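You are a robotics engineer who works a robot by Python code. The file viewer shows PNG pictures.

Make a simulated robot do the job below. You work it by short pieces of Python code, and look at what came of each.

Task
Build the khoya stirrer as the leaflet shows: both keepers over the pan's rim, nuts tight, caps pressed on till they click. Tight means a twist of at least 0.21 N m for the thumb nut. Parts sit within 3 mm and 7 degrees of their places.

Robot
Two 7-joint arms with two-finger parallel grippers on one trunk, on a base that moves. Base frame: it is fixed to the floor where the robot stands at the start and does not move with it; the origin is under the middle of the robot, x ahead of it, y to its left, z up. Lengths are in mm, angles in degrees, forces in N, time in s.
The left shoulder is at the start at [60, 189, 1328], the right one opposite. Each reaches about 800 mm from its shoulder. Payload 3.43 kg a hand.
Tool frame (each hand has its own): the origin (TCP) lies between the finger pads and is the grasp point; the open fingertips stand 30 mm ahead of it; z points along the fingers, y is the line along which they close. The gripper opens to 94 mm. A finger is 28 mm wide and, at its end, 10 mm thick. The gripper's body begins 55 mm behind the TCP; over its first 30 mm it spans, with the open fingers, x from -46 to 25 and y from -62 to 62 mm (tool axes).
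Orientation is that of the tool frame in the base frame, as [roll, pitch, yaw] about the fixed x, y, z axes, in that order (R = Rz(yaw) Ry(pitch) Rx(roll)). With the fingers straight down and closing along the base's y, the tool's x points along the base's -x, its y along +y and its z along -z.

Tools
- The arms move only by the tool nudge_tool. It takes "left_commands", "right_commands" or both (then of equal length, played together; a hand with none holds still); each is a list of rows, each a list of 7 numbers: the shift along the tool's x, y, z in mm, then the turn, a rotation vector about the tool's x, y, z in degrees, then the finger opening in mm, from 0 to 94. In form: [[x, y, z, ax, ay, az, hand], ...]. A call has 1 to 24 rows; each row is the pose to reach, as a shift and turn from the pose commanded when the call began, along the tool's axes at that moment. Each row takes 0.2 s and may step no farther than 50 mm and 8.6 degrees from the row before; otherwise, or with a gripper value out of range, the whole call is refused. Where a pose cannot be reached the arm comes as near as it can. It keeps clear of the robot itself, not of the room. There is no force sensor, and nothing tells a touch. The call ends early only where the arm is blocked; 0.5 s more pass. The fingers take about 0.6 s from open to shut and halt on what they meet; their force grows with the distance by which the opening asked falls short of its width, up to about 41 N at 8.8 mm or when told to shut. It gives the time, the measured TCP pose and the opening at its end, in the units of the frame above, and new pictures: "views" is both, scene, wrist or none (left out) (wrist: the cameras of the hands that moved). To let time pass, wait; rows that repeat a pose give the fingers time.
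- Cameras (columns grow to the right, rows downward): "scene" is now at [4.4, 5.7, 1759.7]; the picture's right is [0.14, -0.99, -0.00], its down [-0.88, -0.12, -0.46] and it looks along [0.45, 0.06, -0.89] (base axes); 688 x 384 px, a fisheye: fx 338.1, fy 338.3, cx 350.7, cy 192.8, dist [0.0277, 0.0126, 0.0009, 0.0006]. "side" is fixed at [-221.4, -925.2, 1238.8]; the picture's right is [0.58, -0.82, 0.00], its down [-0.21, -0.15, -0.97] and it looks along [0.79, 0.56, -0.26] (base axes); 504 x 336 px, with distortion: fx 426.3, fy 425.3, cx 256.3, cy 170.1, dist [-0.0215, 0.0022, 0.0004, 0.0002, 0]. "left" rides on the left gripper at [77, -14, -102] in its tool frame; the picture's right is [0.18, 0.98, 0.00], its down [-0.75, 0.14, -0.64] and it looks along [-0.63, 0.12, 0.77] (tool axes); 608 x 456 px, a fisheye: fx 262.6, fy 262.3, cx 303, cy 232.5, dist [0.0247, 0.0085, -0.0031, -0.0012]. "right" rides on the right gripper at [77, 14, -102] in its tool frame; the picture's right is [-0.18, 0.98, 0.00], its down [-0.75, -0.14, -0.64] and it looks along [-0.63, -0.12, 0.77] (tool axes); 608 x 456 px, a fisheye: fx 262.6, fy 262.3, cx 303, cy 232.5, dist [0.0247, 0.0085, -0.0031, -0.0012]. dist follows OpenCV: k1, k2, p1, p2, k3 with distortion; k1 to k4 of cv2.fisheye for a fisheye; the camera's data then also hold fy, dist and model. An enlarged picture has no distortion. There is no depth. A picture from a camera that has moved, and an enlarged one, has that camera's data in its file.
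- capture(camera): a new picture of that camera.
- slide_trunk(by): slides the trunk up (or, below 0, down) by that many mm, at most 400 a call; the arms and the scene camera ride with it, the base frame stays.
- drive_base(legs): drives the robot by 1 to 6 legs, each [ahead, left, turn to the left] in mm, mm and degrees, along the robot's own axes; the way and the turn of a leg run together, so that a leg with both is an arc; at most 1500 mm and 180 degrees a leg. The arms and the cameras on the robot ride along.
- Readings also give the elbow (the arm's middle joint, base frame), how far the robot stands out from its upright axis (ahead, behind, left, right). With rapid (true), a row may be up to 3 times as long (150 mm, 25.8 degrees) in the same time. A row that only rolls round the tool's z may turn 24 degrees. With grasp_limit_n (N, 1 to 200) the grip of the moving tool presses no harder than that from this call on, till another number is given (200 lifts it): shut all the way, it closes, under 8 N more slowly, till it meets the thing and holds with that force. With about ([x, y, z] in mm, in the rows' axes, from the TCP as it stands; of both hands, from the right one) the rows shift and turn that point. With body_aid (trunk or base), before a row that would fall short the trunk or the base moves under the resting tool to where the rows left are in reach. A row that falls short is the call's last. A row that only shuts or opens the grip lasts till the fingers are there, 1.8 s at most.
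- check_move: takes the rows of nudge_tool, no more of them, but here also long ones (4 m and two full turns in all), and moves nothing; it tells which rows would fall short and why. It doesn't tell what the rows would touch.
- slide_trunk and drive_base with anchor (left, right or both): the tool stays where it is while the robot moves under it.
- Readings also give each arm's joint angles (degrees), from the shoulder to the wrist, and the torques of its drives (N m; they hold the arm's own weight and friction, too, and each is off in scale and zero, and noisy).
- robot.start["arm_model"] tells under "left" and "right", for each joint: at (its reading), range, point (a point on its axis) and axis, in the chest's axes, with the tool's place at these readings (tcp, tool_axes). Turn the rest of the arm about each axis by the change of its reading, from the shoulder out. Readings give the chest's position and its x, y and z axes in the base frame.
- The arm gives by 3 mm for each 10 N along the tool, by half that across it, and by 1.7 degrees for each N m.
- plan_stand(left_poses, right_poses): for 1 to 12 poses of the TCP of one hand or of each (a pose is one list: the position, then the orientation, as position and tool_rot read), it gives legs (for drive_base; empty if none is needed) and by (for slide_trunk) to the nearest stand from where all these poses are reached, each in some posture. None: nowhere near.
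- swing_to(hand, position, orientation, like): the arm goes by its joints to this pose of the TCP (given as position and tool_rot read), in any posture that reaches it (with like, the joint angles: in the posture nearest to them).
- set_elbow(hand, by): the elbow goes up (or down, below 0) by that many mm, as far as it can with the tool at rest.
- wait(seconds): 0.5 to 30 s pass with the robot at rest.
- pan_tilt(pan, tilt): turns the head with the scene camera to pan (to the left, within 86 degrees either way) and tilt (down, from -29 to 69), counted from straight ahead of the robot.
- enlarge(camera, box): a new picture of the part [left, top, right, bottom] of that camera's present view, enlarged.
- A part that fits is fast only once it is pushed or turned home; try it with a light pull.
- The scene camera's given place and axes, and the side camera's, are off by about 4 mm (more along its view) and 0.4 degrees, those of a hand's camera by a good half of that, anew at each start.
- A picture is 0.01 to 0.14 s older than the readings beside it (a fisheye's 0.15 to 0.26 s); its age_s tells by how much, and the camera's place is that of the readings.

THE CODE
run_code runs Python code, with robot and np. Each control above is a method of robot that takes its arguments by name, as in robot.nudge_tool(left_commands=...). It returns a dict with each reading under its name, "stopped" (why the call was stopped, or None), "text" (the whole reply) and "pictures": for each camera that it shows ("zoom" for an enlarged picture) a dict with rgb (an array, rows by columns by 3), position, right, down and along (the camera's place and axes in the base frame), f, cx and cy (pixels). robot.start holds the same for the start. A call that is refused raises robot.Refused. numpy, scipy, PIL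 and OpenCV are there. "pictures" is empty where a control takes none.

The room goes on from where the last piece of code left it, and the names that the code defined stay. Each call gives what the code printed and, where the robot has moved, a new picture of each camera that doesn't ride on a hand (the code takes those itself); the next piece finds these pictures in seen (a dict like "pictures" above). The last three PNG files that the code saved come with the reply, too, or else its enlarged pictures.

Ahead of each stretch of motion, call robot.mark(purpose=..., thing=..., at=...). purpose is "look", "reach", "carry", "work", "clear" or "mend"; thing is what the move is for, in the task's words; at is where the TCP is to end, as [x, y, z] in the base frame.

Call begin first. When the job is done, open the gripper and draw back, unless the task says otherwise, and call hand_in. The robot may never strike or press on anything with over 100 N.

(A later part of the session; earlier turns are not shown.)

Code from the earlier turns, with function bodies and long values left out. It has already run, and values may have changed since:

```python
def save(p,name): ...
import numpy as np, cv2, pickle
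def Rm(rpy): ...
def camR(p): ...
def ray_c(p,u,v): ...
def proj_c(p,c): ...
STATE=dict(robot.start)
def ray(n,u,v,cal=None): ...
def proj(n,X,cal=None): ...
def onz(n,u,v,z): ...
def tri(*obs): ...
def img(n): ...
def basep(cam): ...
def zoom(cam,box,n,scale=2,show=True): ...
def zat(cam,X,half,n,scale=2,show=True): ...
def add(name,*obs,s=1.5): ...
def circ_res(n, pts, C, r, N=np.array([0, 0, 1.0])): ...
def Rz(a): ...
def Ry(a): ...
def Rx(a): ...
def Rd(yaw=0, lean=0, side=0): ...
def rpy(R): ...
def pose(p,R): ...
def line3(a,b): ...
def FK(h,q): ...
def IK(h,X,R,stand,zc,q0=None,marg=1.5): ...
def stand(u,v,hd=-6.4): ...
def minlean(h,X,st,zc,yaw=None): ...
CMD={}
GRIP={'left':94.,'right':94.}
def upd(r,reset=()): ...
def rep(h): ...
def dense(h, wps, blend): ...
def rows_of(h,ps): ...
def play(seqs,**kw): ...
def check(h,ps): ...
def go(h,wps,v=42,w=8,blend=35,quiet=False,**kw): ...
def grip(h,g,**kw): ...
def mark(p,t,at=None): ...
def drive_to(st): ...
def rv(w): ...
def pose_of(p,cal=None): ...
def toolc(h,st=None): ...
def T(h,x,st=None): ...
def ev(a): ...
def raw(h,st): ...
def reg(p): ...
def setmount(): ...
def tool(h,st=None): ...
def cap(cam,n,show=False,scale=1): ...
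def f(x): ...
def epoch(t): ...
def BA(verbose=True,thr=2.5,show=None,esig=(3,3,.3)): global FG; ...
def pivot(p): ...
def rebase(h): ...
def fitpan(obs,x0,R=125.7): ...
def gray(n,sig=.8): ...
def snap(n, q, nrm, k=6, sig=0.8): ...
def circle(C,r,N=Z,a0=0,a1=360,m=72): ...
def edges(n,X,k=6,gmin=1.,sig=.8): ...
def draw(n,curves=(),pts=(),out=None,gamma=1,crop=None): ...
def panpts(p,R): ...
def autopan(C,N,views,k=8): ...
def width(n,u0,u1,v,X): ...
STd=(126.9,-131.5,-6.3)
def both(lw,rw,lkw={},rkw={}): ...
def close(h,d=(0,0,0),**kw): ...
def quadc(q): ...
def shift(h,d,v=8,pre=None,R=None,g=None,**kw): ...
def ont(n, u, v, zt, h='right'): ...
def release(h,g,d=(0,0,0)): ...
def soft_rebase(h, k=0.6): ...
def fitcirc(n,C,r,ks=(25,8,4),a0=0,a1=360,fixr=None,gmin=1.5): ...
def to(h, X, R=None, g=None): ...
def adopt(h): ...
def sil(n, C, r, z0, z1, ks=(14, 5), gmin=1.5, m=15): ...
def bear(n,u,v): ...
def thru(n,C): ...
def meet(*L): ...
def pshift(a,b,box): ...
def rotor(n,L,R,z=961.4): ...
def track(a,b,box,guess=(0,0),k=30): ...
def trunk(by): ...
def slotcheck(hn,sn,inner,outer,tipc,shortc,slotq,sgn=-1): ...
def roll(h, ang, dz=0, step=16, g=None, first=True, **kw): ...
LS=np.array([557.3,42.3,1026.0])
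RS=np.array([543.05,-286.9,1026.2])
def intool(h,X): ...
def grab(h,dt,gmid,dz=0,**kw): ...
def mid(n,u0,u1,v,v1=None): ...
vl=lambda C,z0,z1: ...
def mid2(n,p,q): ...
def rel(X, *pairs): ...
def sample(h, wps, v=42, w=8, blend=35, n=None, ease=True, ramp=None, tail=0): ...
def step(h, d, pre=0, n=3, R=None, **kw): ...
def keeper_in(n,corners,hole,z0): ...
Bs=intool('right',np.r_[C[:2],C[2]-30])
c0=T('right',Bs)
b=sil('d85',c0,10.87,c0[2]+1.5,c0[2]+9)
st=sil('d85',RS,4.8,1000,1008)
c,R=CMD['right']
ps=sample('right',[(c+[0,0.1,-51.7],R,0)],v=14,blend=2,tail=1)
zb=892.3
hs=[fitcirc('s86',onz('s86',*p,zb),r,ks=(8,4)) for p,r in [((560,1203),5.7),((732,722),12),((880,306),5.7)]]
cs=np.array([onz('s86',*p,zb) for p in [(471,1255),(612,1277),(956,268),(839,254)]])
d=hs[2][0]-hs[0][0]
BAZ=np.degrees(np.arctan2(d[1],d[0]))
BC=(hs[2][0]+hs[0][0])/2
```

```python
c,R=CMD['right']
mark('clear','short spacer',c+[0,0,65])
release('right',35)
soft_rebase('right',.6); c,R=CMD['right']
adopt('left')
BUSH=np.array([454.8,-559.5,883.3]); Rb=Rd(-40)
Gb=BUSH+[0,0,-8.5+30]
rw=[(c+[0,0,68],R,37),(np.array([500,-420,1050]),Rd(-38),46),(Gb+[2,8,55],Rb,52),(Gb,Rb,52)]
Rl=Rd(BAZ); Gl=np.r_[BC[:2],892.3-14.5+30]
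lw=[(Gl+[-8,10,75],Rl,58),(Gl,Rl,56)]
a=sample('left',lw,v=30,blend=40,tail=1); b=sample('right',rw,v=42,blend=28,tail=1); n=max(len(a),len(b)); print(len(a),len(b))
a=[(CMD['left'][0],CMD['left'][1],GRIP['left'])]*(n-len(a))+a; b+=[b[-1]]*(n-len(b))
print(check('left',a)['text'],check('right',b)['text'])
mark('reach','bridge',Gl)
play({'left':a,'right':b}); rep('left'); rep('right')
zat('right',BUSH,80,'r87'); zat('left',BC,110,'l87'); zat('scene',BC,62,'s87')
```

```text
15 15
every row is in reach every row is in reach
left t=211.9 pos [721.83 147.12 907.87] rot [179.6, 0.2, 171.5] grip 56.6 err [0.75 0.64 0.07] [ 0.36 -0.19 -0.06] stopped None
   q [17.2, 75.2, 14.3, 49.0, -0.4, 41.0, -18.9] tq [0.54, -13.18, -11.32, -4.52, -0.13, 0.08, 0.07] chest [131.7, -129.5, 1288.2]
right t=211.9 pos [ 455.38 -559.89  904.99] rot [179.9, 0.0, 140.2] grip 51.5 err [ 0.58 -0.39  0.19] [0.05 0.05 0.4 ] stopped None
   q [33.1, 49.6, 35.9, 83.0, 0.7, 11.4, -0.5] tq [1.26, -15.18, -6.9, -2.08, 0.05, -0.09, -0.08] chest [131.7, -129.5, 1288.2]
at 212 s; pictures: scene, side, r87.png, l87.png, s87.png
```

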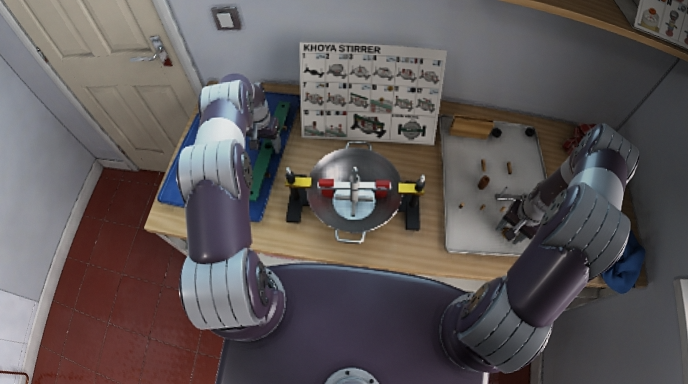

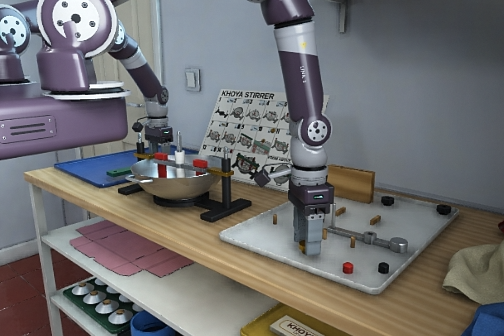

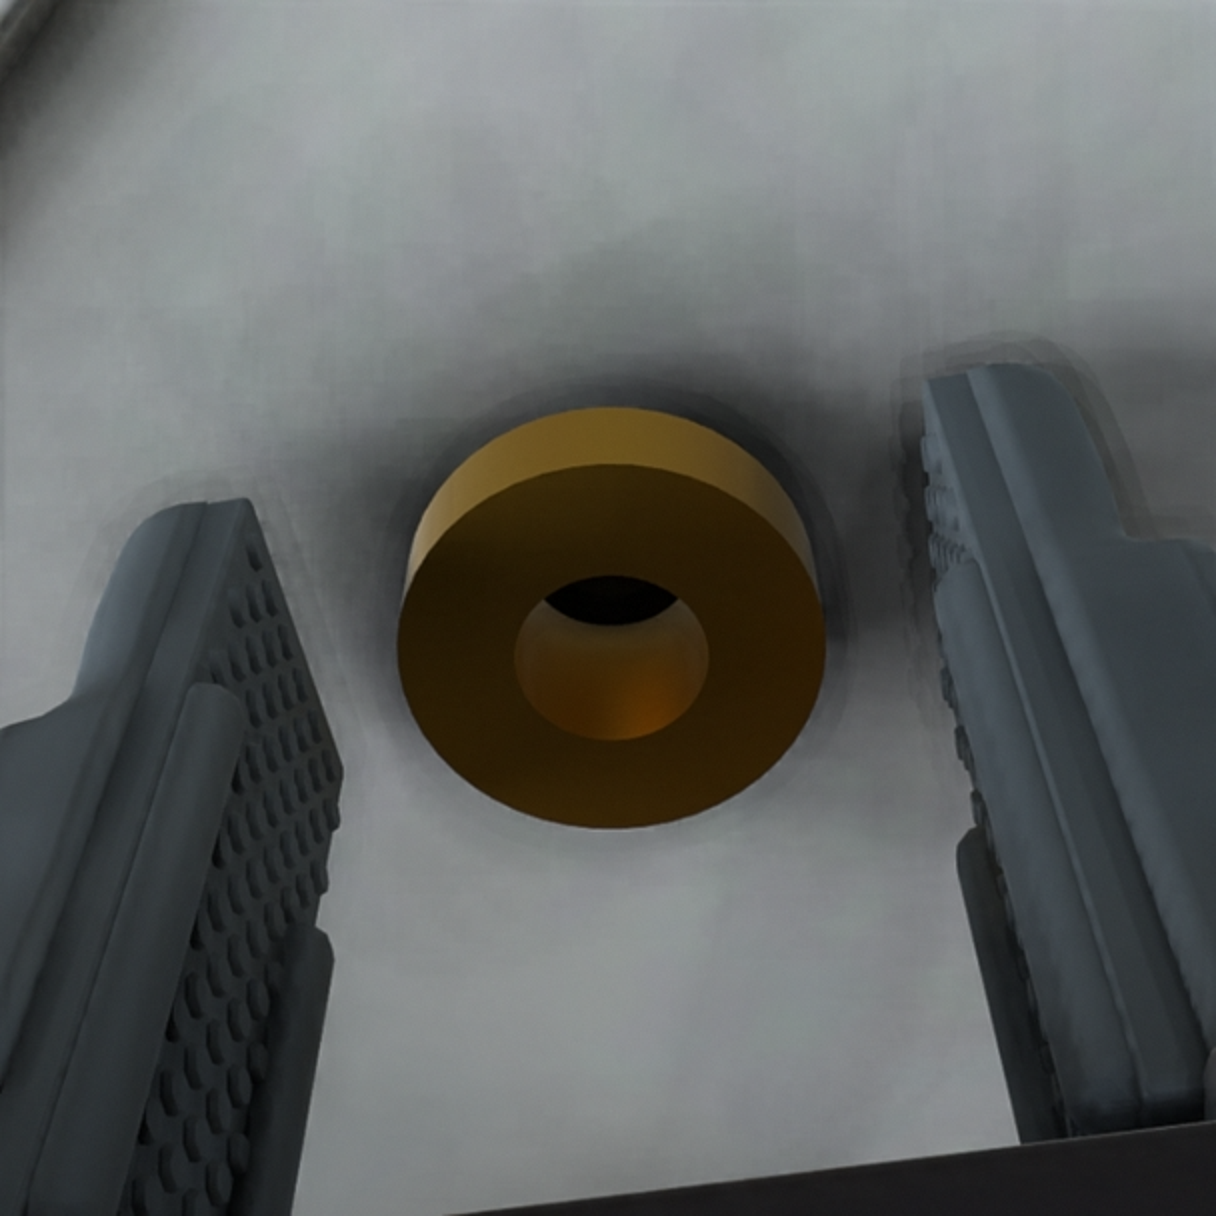

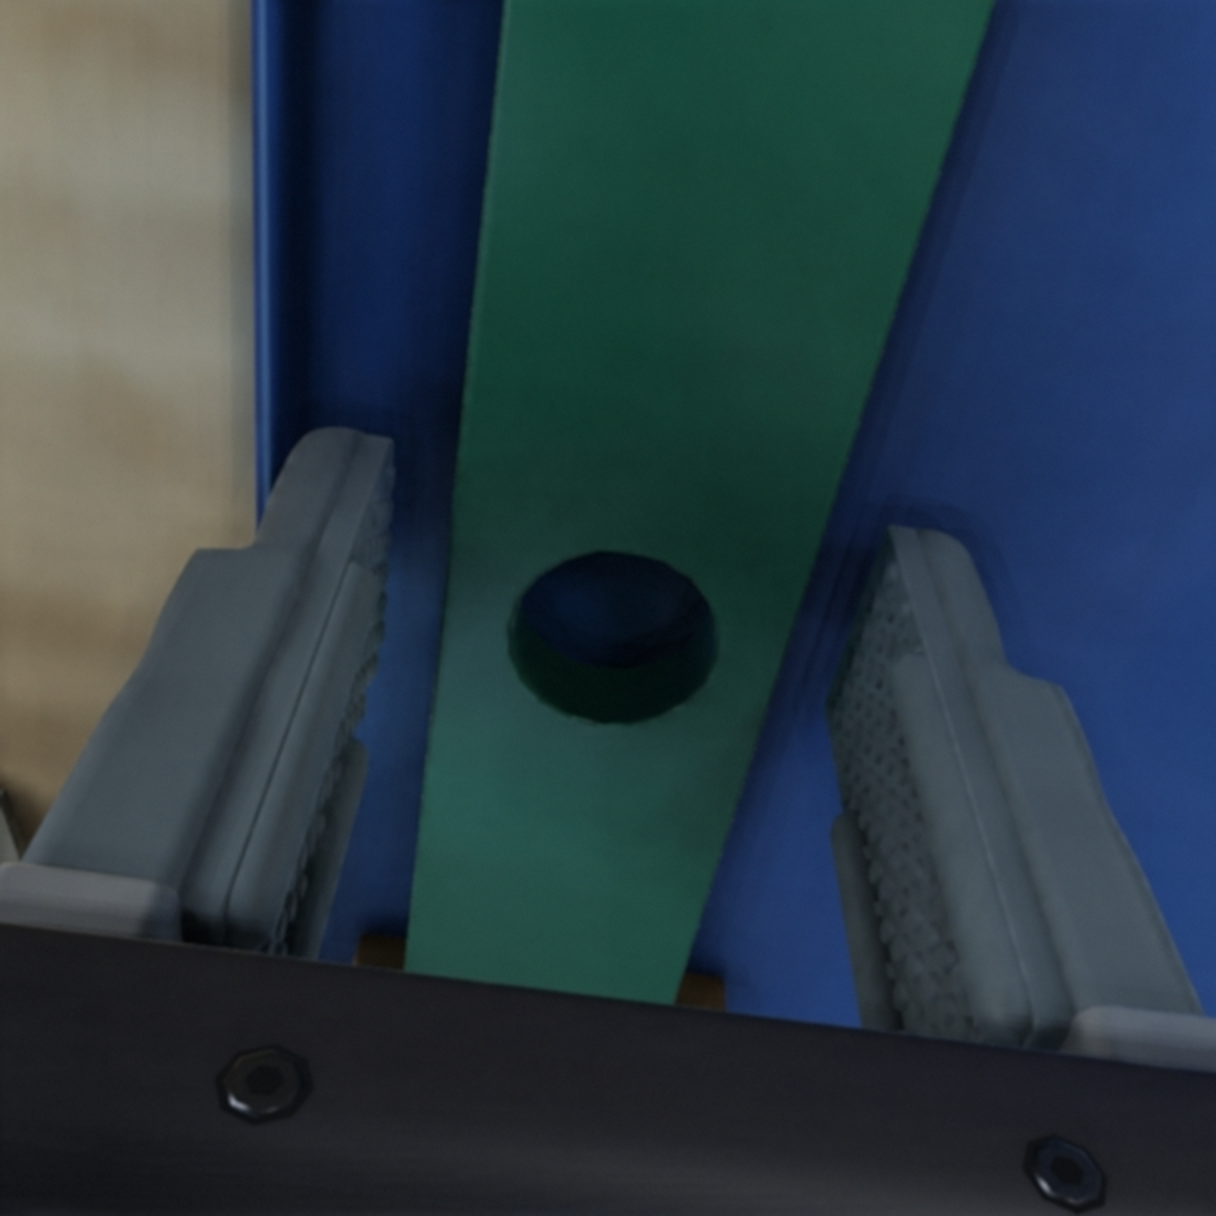

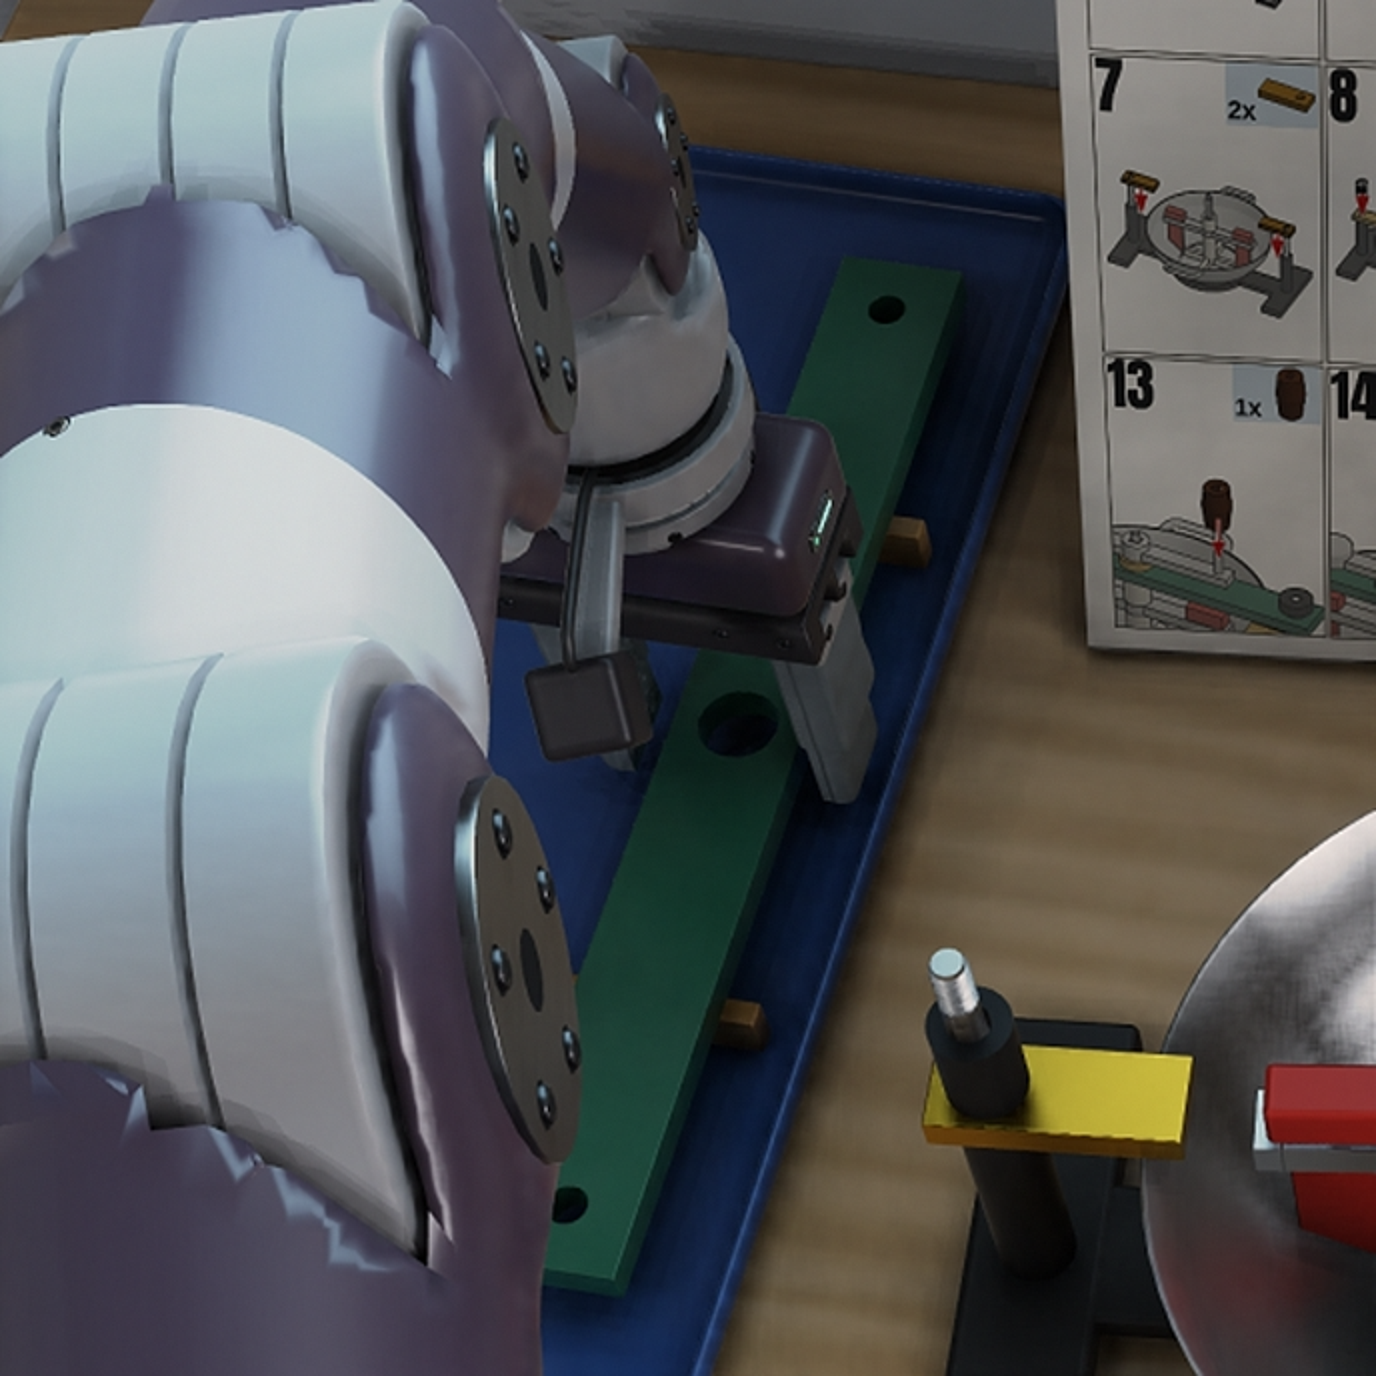

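```python
C,r,ne,m=fitcirc('l87',onz('l87',612,637,892.3),12,ks=(10,4)); print(C,r,m,intool('left',C))
E=[onz('l87',*p,892.3) for p in [(505,2),(406,970),(992,2),(674,1002)]]; Et=[intool('left',p) for p in E]; print(Et)
print('edge angles',np.degrees(np.arctan2(Et[0][1]-Et[1][1],Et[0][0]-Et[1][0])),np.degrees(np.arctan2(Et[2][1]-Et[3][1],Et[2][0]-Et[3][0])))
C,r,ne,m=fitcirc('r87',BUSH,16.9,ks=(20,8,4)); print(C,r,m,intool('right',C))
C,r,ne,m=fitcirc('r87',C,7.65,ks=(8,4)); print(C,r,m,intool('right',C))
```

```text
[720.91 145.89 892.3 ] 11.87171267540185 0.7668865502140115 [ 0.76 -1.46 15.56]
[array([ 61.09, -20.89,  15.29]), array([-60.3 , -20.76,  15.57]), array([68.57, 18.17, 15.53]), array([-60.26,  18.37,  15.83])]
edge angles -0.05746309939771169 -0.0888876812282885
[ 456.24 -560.95  883.3 ] 16.89381061825681 0.23977880462728018 [-1.37 -0.27 21.69]
[ 456.26 -560.97  883.3 ] 7.66156413606114 0.23477665226928215 [-1.4  -0.28 21.69]
at 212 s; pictures: none, as the robot has not moved
```

```python
grab('left',(0,-1.3),47,dz=-0.5)
zat('left',BC,110,'l88')
C,r,ne,m=fitcirc('l88',T('left',[0,0,16.5]),12,ks=(14,6,4)); print(C,r,m,intool('left',C))
Bh=intool('left',C)
soft_rebase('left',.7); c,R=CMD['left']
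MID=(LS+RS)/2; SAZ=np.degrees(np.arctan2(*(LS-RS)[[1,0]])); print(MID,SAZ)
Rp=Rd(SAZ)
H=np.r_[MID[:2],1026+7+11.5]-Rp@Bh; print(H)
wps=[(c+[0,0,110],R,0),(np.array([690,110,1082]),Rd(BAZ+18),0),(np.array([590,-60,1100]),Rd(SAZ-12),0),(H+[0,2,34],Rp,0),(H,Rp,0)]
ps=sample('left',wps,v=34,w=7,blend=30,tail=1); print(len(ps),check('left',ps+[(H-[0,0,z],Rp,0) for z in (20,37)])['text'])
for p in ps: print(np.round(p[0]+p[1]@(Bh+[185,0,11.5])),np.round(p[0]+p[1]@(Bh+[0,0,11.5])),np.round(p[0]+p[1]@(Bh+[-185,0,11.5])))
```

```text
left t=213.3 pos [721.1  145.26 907.02] rot [179.7, -0.1, 171.5] grip 40.0 err [ 0.22  0.06 -0.28] [ 0.41 -0.01 -0.03] stopped None
   q [17.0, 75.7, 14.1, 48.5, -0.4, 41.5, -18.7] tq [-0.34, -13.75, -10.78, -4.26, 0.07, -0.36, 0.06] chest [131.6, -129.4, 1288.2]
[721.42 145.25 890.52] 12.094049257818813 0.8761285514033826 [-0.33 -0.08 16.5 ]
[ 550.17 -122.3  1026.1 ] 87.52139890004877
[ 550.08 -122.62 1061.  ]
24 every row is in reach
[539. 173. 888.] [722. 146. 888.] [904. 118. 888.]
[539. 173. 909.] [722. 146. 909.] [904. 118. 908.]
[539. 173. 941.] [722. 146. 941.] [904. 118. 941.]
[538. 173. 973.] [721. 145. 973.] [904. 117. 973.]
[ 531.  155. 1002.] [ 715.  138. 1002.] [ 899.  121. 1001.]
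[ 519.  121. 1026.] [ 704.  126. 1026.] [ 889.  130. 1026.]
[ 509.   84. 1046.] [ 692.  110. 1046.] [ 875.  137. 1046.]
[ 503.   48. 1054.] [ 682.   95. 1054.] [ 861.  143. 1054.]
[ 500.   11. 1057.] [ 672.   79. 1057.] [ 844.  147. 1057.]
[ 499.  -25. 1059.] [ 662.   62. 1059.] [ 825.  149. 1059.]
[ 500.  -60. 1061.] [ 652.   45. 1061.] [ 804.  150. 1061.]
[ 503.  -94. 1063.] [ 642.   28. 1063.] [ 781.  150. 1063.]
[ 508. -127. 1065.] [ 632.   11. 1065.] [ 755.  148. 1065.]
[ 515. -157. 1066.] [ 622.   -6. 1066.] [ 729.  145. 1066.]
[ 523. -185. 1068.] [ 612.  -23. 1068.] [ 701.  139. 1068.]
[ 532. -212. 1070.] [ 602.  -40. 1070.] [ 671.  131. 1070.]
[ 542. -235. 1071.] [ 591.  -57. 1071.] [ 641.  121. 1071.]
[ 543. -265. 1070.] [ 575.  -82. 1070.] [ 607.  100. 1070.]
[ 543. -294. 1068.] [ 557. -109. 1068.] [ 572.   75. 1068.]
[ 542. -306. 1052.] [ 550. -121. 1052.] [ 558.   64. 1052.]
[ 542. -307. 1040.] [ 550. -122. 1040.] [ 558.   63. 1040.]
[ 542. -307. 1034.] [ 550. -122. 1034.] [ 558.   63. 1034.]
[ 542. -307. 1033.] [ 550. -122. 1033.] [ 558.   63. 1033.]
[ 542. -307. 1033.] [ 550. -122. 1033.] [ 558.   63. 1033.]
at 213 s; pictures: scene, side, l88.png
```

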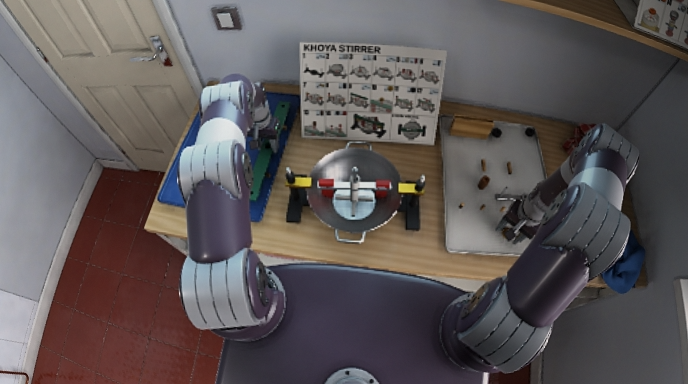

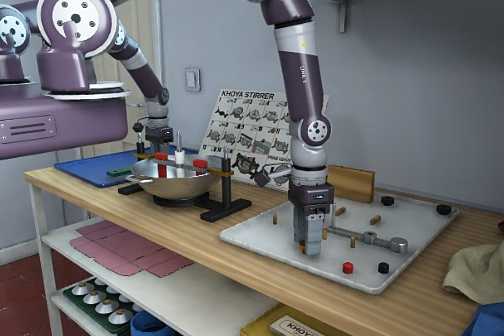

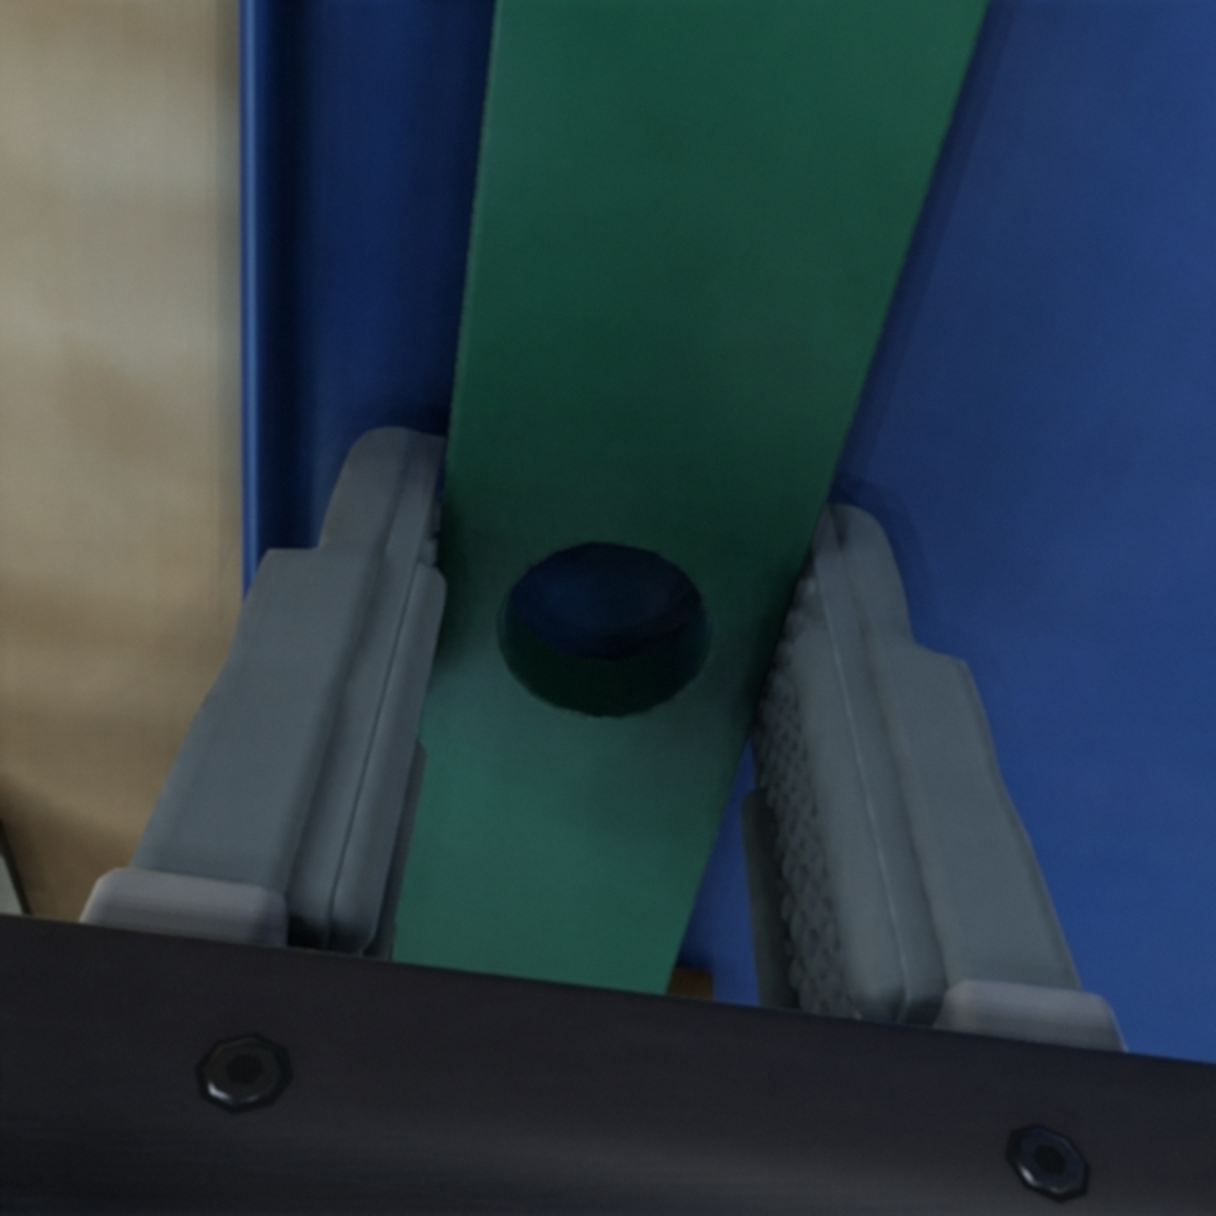

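```python
wps=[(c+[0,0,112],R,0),(np.array([692,112,1086]),Rd(BAZ+18),0),(np.array([585,-68,1104]),Rd(SAZ-9),0),(H+[0,1,42],Rp,0),(H,Rp,0)]
ps=sample('left',wps,v=34,w=7,blend=26,tail=1); print(len(ps),check('left',ps)['text'])
mark('carry','bridge',H)
play({'left':ps}); rep('left')
zat('scene',MID,72,'s89'); zat('side',LS+[0,0,5],24,'d89L'); zat('side',RS+[0,0,5],24,'d89R')
```

```text
24 every row is in reach
left t=218.6 pos [ 551.8  -122.25 1061.97] rot [180.0, 0.0, -92.3] grip 40.0 err [1.72 0.38 0.97] [0.05 0.04 0.16] stopped None
   q [-20.5, 26.2, 30.3, 95.0, 0.0, 28.3, 114.8] tq [-0.58, -10.39, -11.71, -4.39, -0.17, 0.09, 0.11] chest [131.6, -130.6, 1288.5]
at 219 s; pictures: scene, side, s89.png, d89L.png, d89R.png
```

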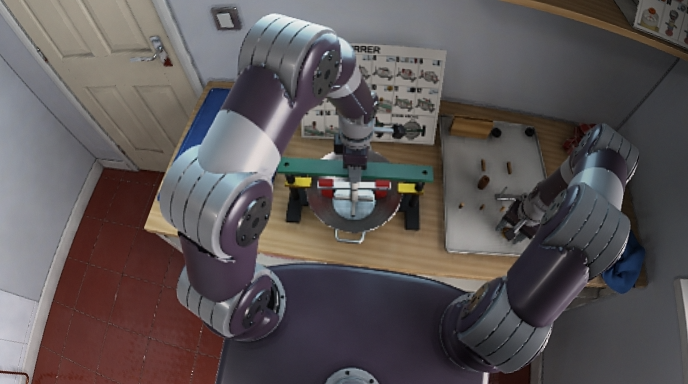

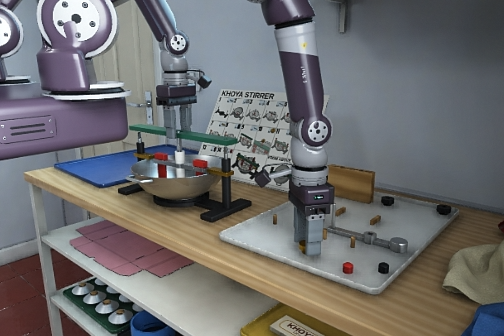

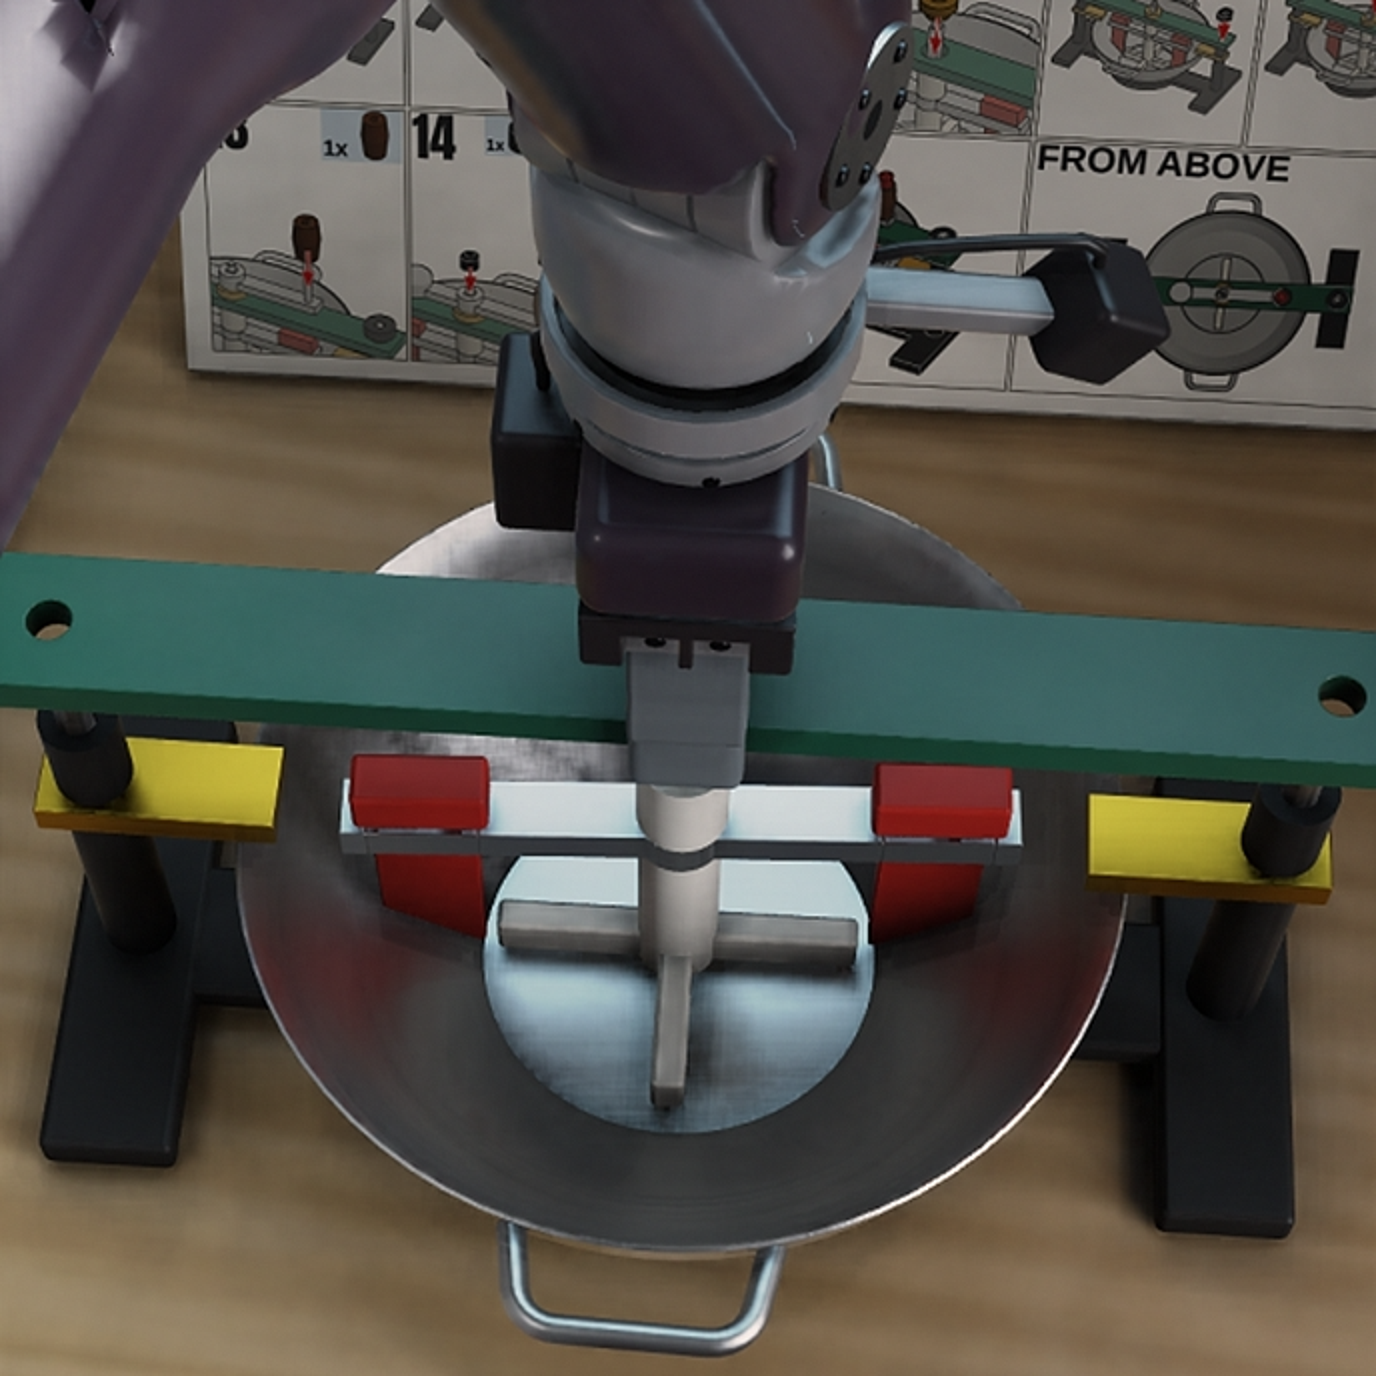

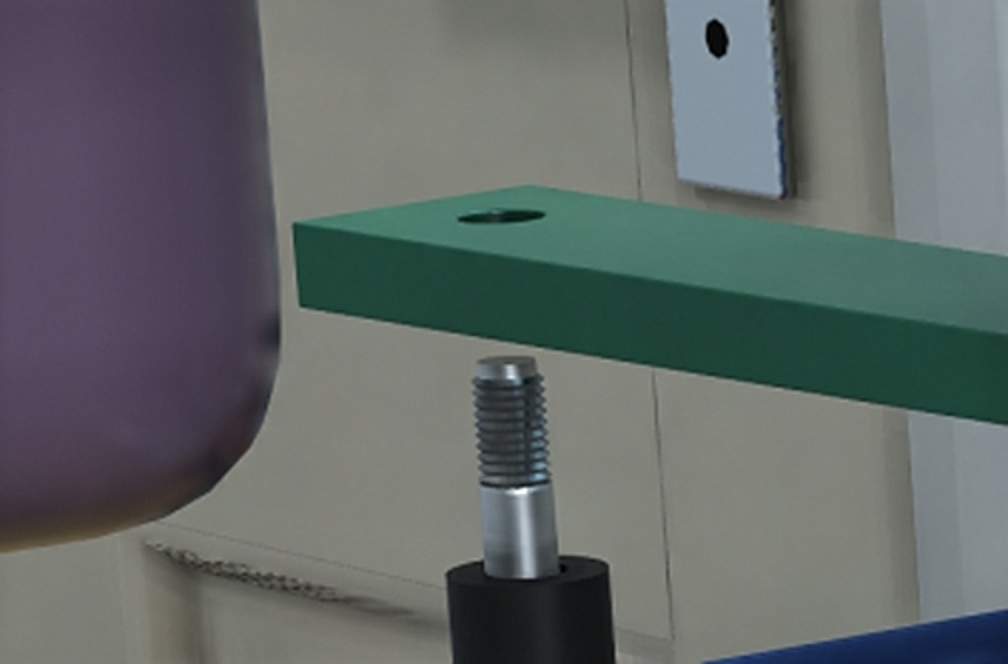

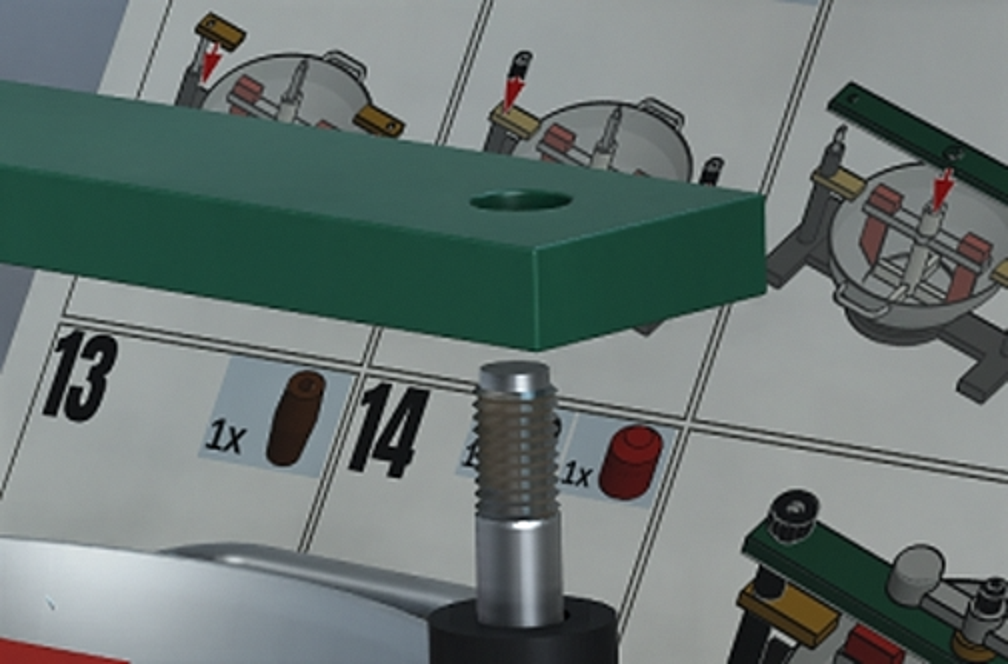

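```python
zat('scene',LS+[0,0,-20],34,'s90L'); zat('scene',RS+[0,0,-20],34,'s90R'); zat('left',MID+[0,0,15],70,'l90')
for nm,S,pd in (('L',LS,(501,216)),('R',RS,(520,200))):
    Cc=fitcirc('s90'+nm,onz('s89',*{'L':(48,620),'R':(1342,695)}[nm],1045.5),5.8,ks=(10,4)); q=proj('s90'+nm,Cc[0])
    print(nm,Cc,q,tri(('s90'+nm,*q),('d89'+nm,*pd)))
```

```text
L (array([ 557.78,   41.63, 1045.5 ]), np.float64(5.957214753150415), 72, np.float64(0.4452536980869889)) [666.06 567.46] (array([ 557.25,   41.33, 1046.52]), array([0.11, 0.11]))
R (array([ 543.07, -287.95, 1045.5 ]), np.float64(6.12349561430654), 72, np.float64(0.5117681705007717)) [722.91 568.42] (array([ 543.04, -288.01, 1045.84]), array([0.19, 0.19]))
at 219 s; pictures: s90L.png, s90R.png, l90.png
```

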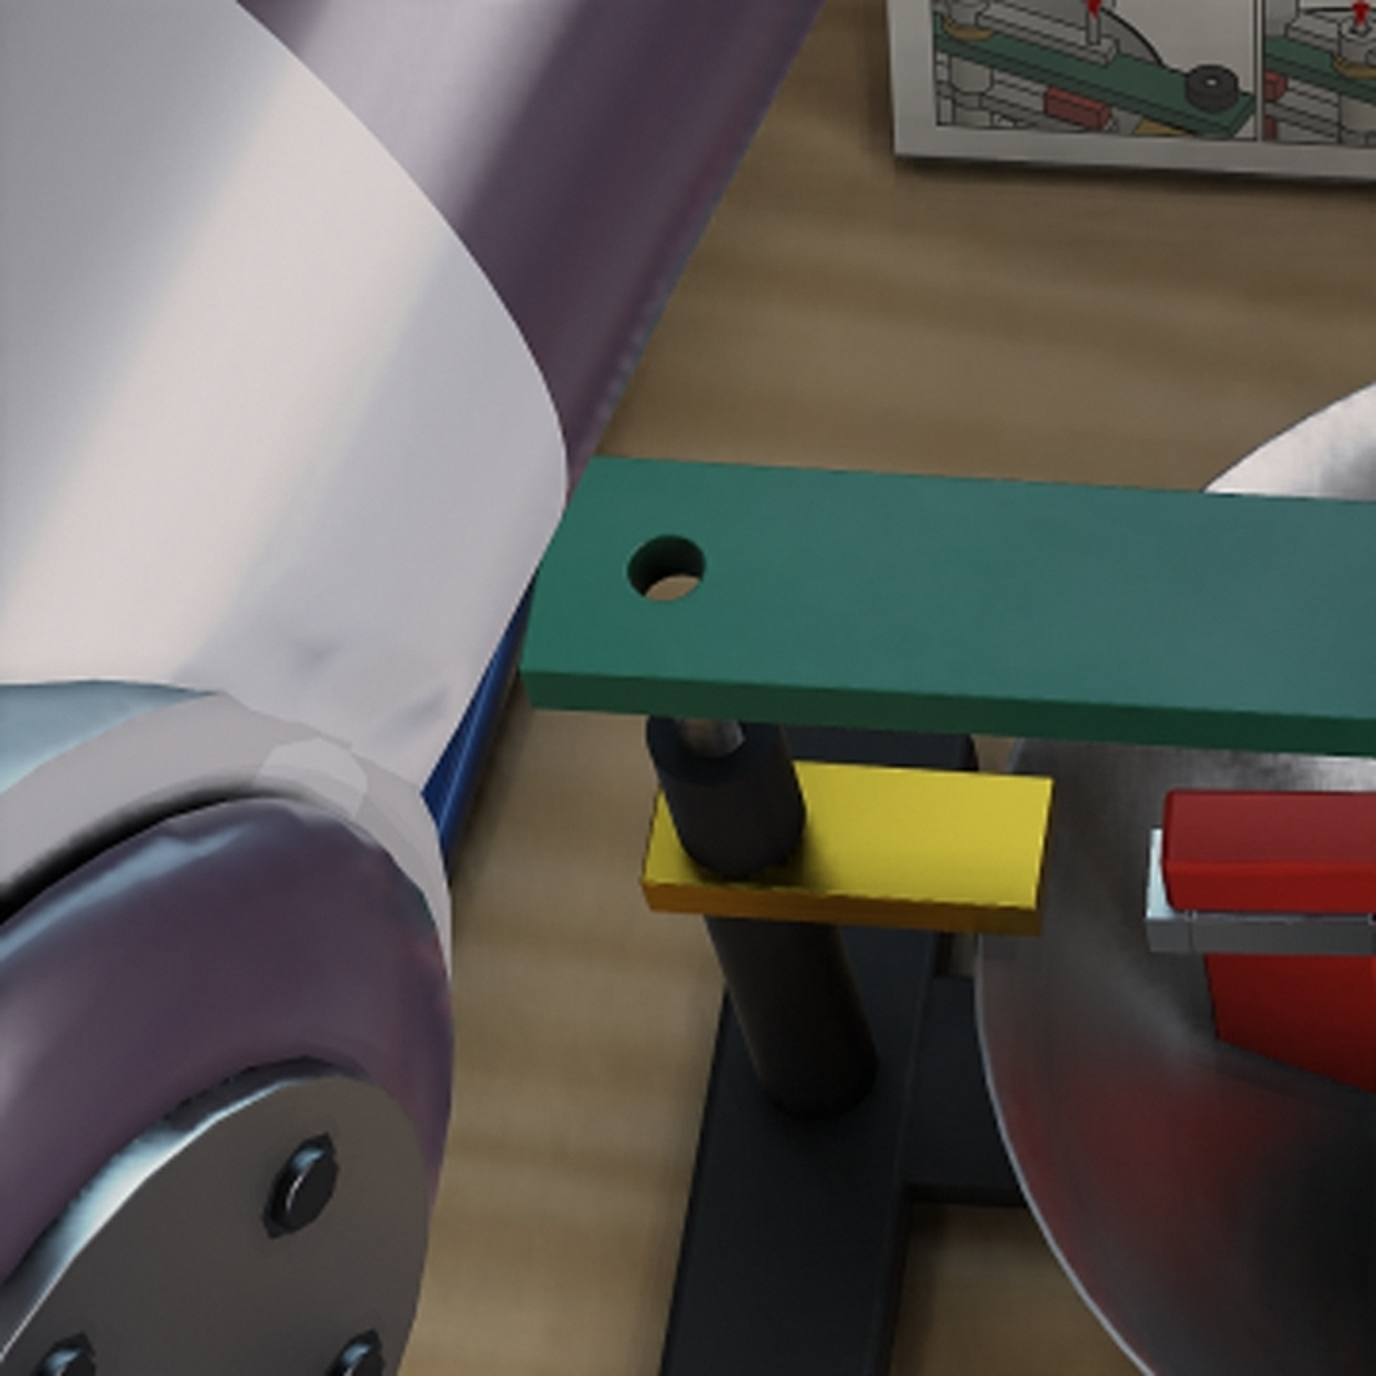

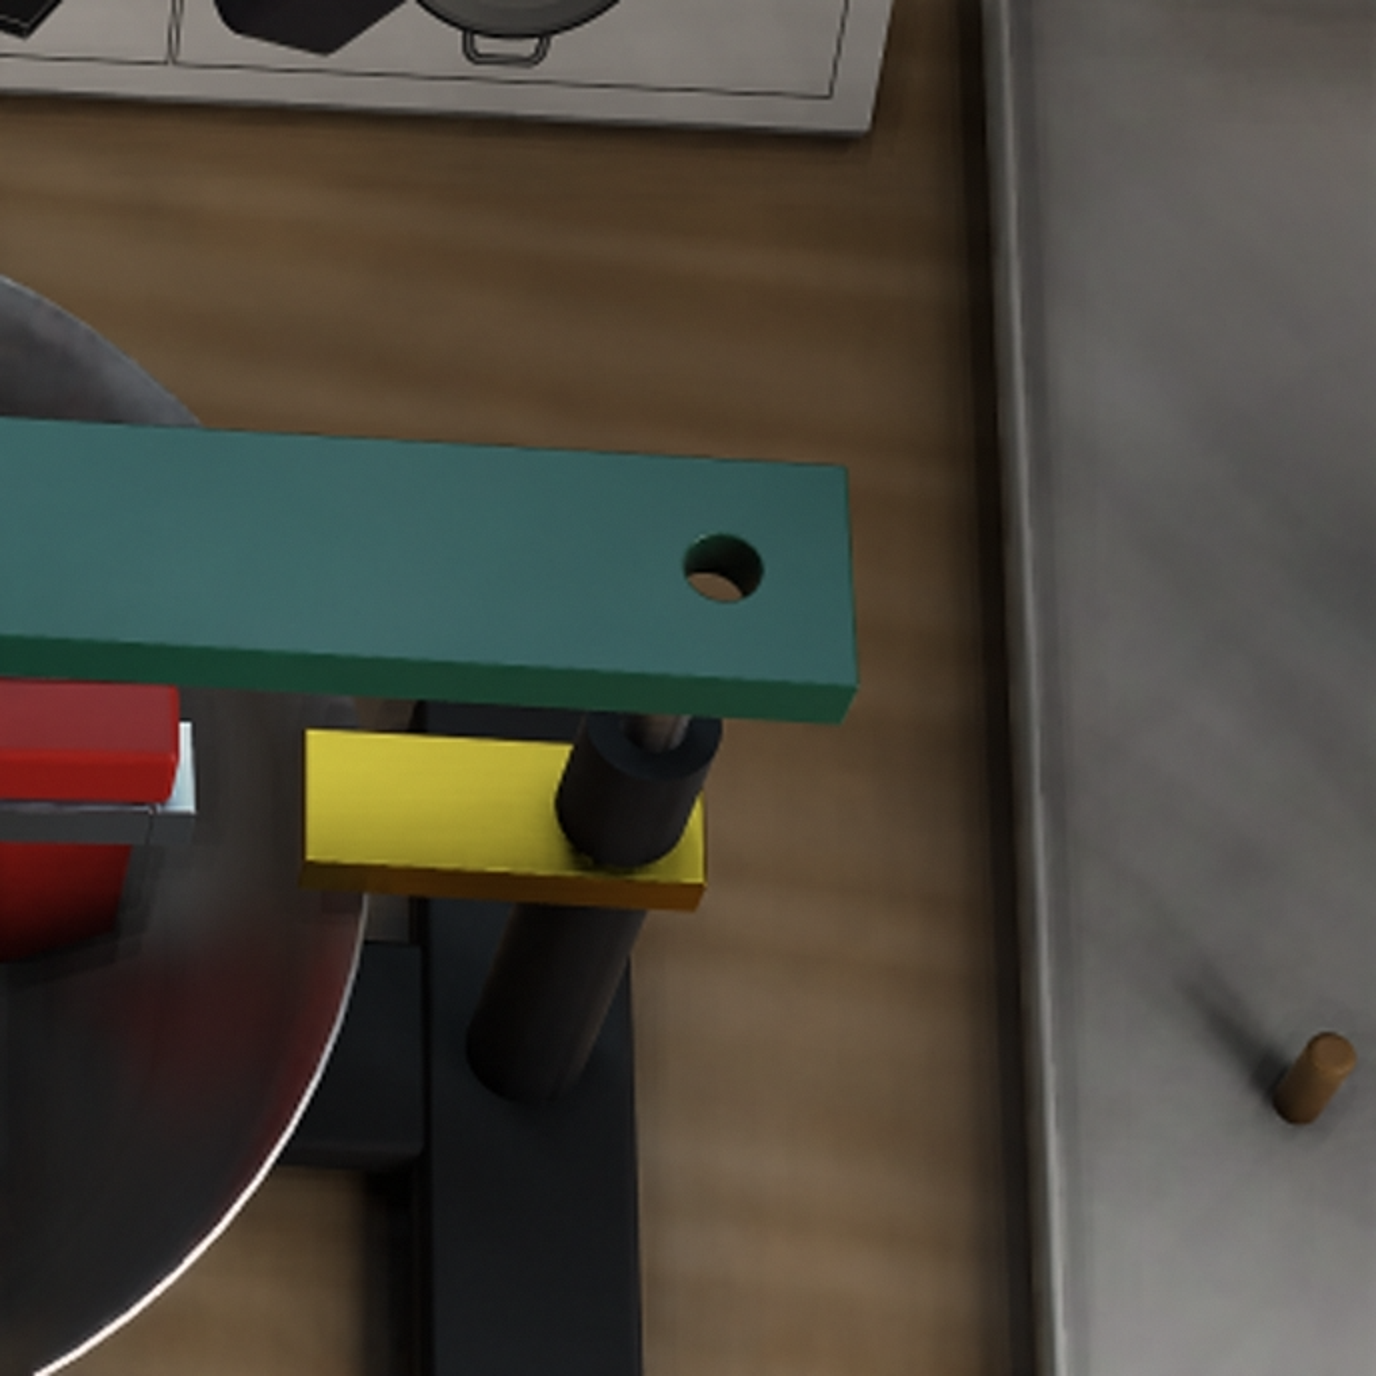

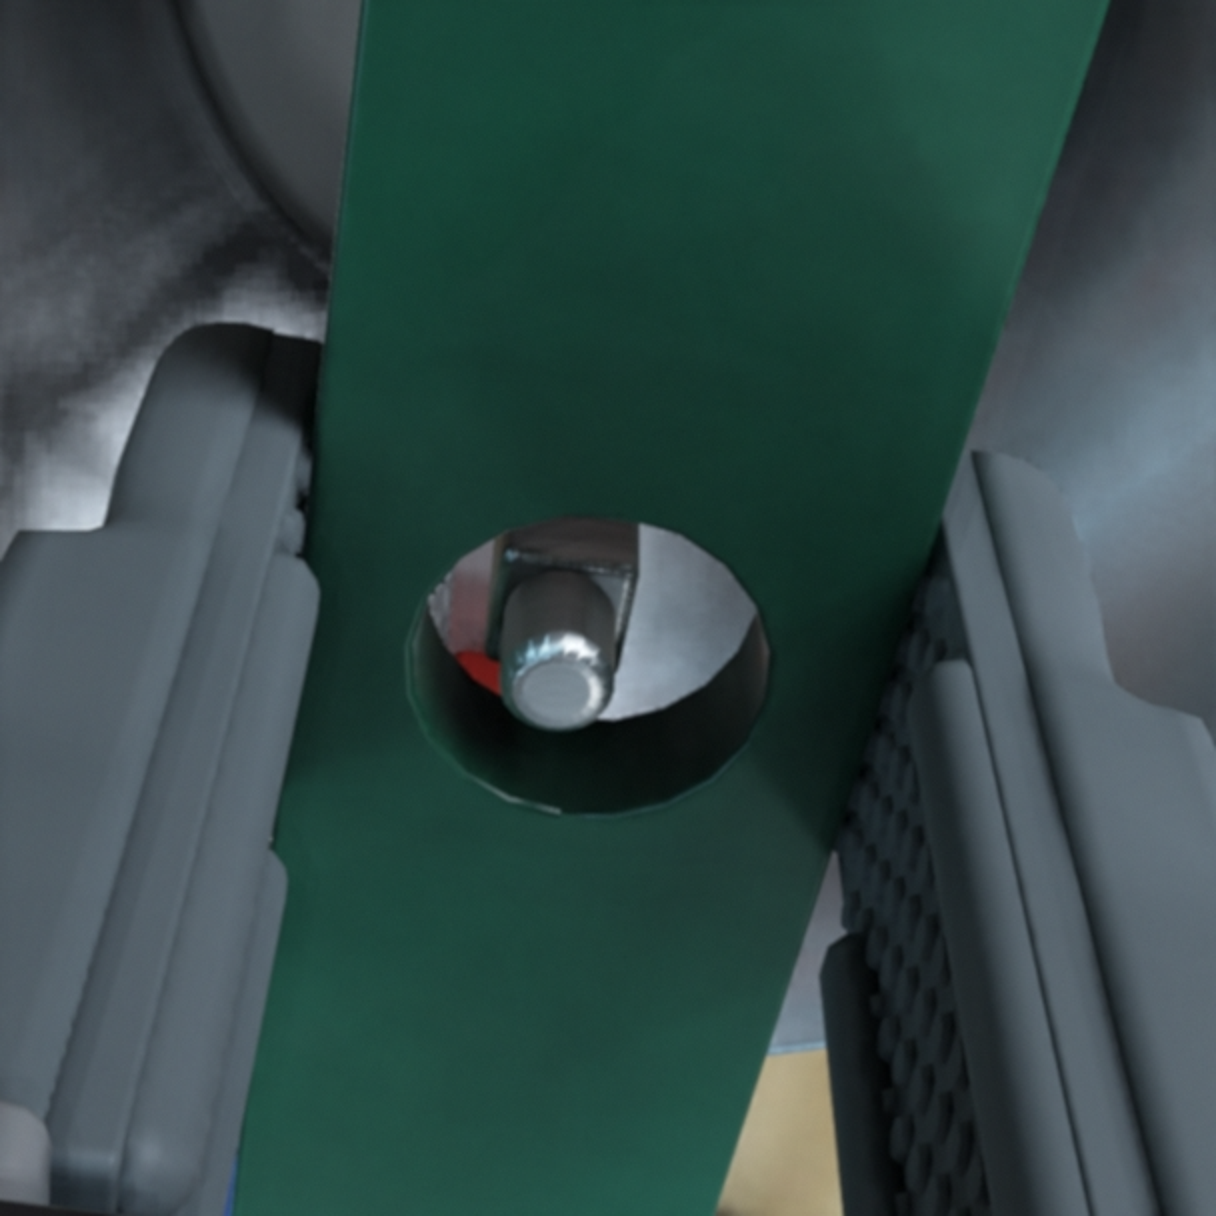

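```python
rel(LS,(bear('s90L',666,567.5),mid2('s90L',(684,728),(741,728))),(bear('d89L',501,216),sil('d89L',LS,4.8,1001,1008)))
rel(RS,(bear('s90R',723,568.4),mid2('s90R',(633,722),(687,728))),(bear('d89R',520,200),sil('d89R',RS,4.8,1001,1008)))
mark('carry','bridge',CMD['left'][0]-[0,0,37])
step('left',[0,1.05,-10.3],pre=0,n=4)
zat('side',LS+[0,0,5],24,'d91L'); zat('side',RS+[0,0,5],24,'d91R')
zat('scene',LS+[0,0,-20],34,'s91L',show=False); zat('scene',RS+[0,0,-20],34,'s91R',show=False)
from PIL import Image
im=Image.new('RGB',(1400,700)); im.paste(img('s91L').crop((500,420,850,770)).resize((700,700),Image.LANCZOS),(0,0)); im.paste(img('s91R').crop((540,420,890,770)).resize((700,700),Image.LANCZOS),(700,0)); im.save('s91.png')
```

```text
sil d89L r 4.95 mad [0.07 0.03] 30
offsets [0.65 0.92] -> shift [-0.89  0.36] res [-0. -0.]
  sil d89R r 4.94 mad [0.03 0.  ] 30
offsets [0.43 1.24] -> shift [-0.93  0.84] res [0. 0.]
left t=220.0 pos [ 552.41 -123.35 1052.03] rot [-179.9, 0.0, -92.3] grip 40.0 err [ 2.33 -1.77  1.33] [ 0.04 -0.08  0.07] stopped None
   q [-20.3, 27.4, 31.0, 94.6, 0.0, 26.9, 114.6] tq [-0.18, -10.67, -11.49, -3.94, -0.1, 0.02, 0.12] chest [131.5, -130.7, 1288.5]
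at 220 s; pictures: scene, side, d91L.png, d91R.png, s91.png
```

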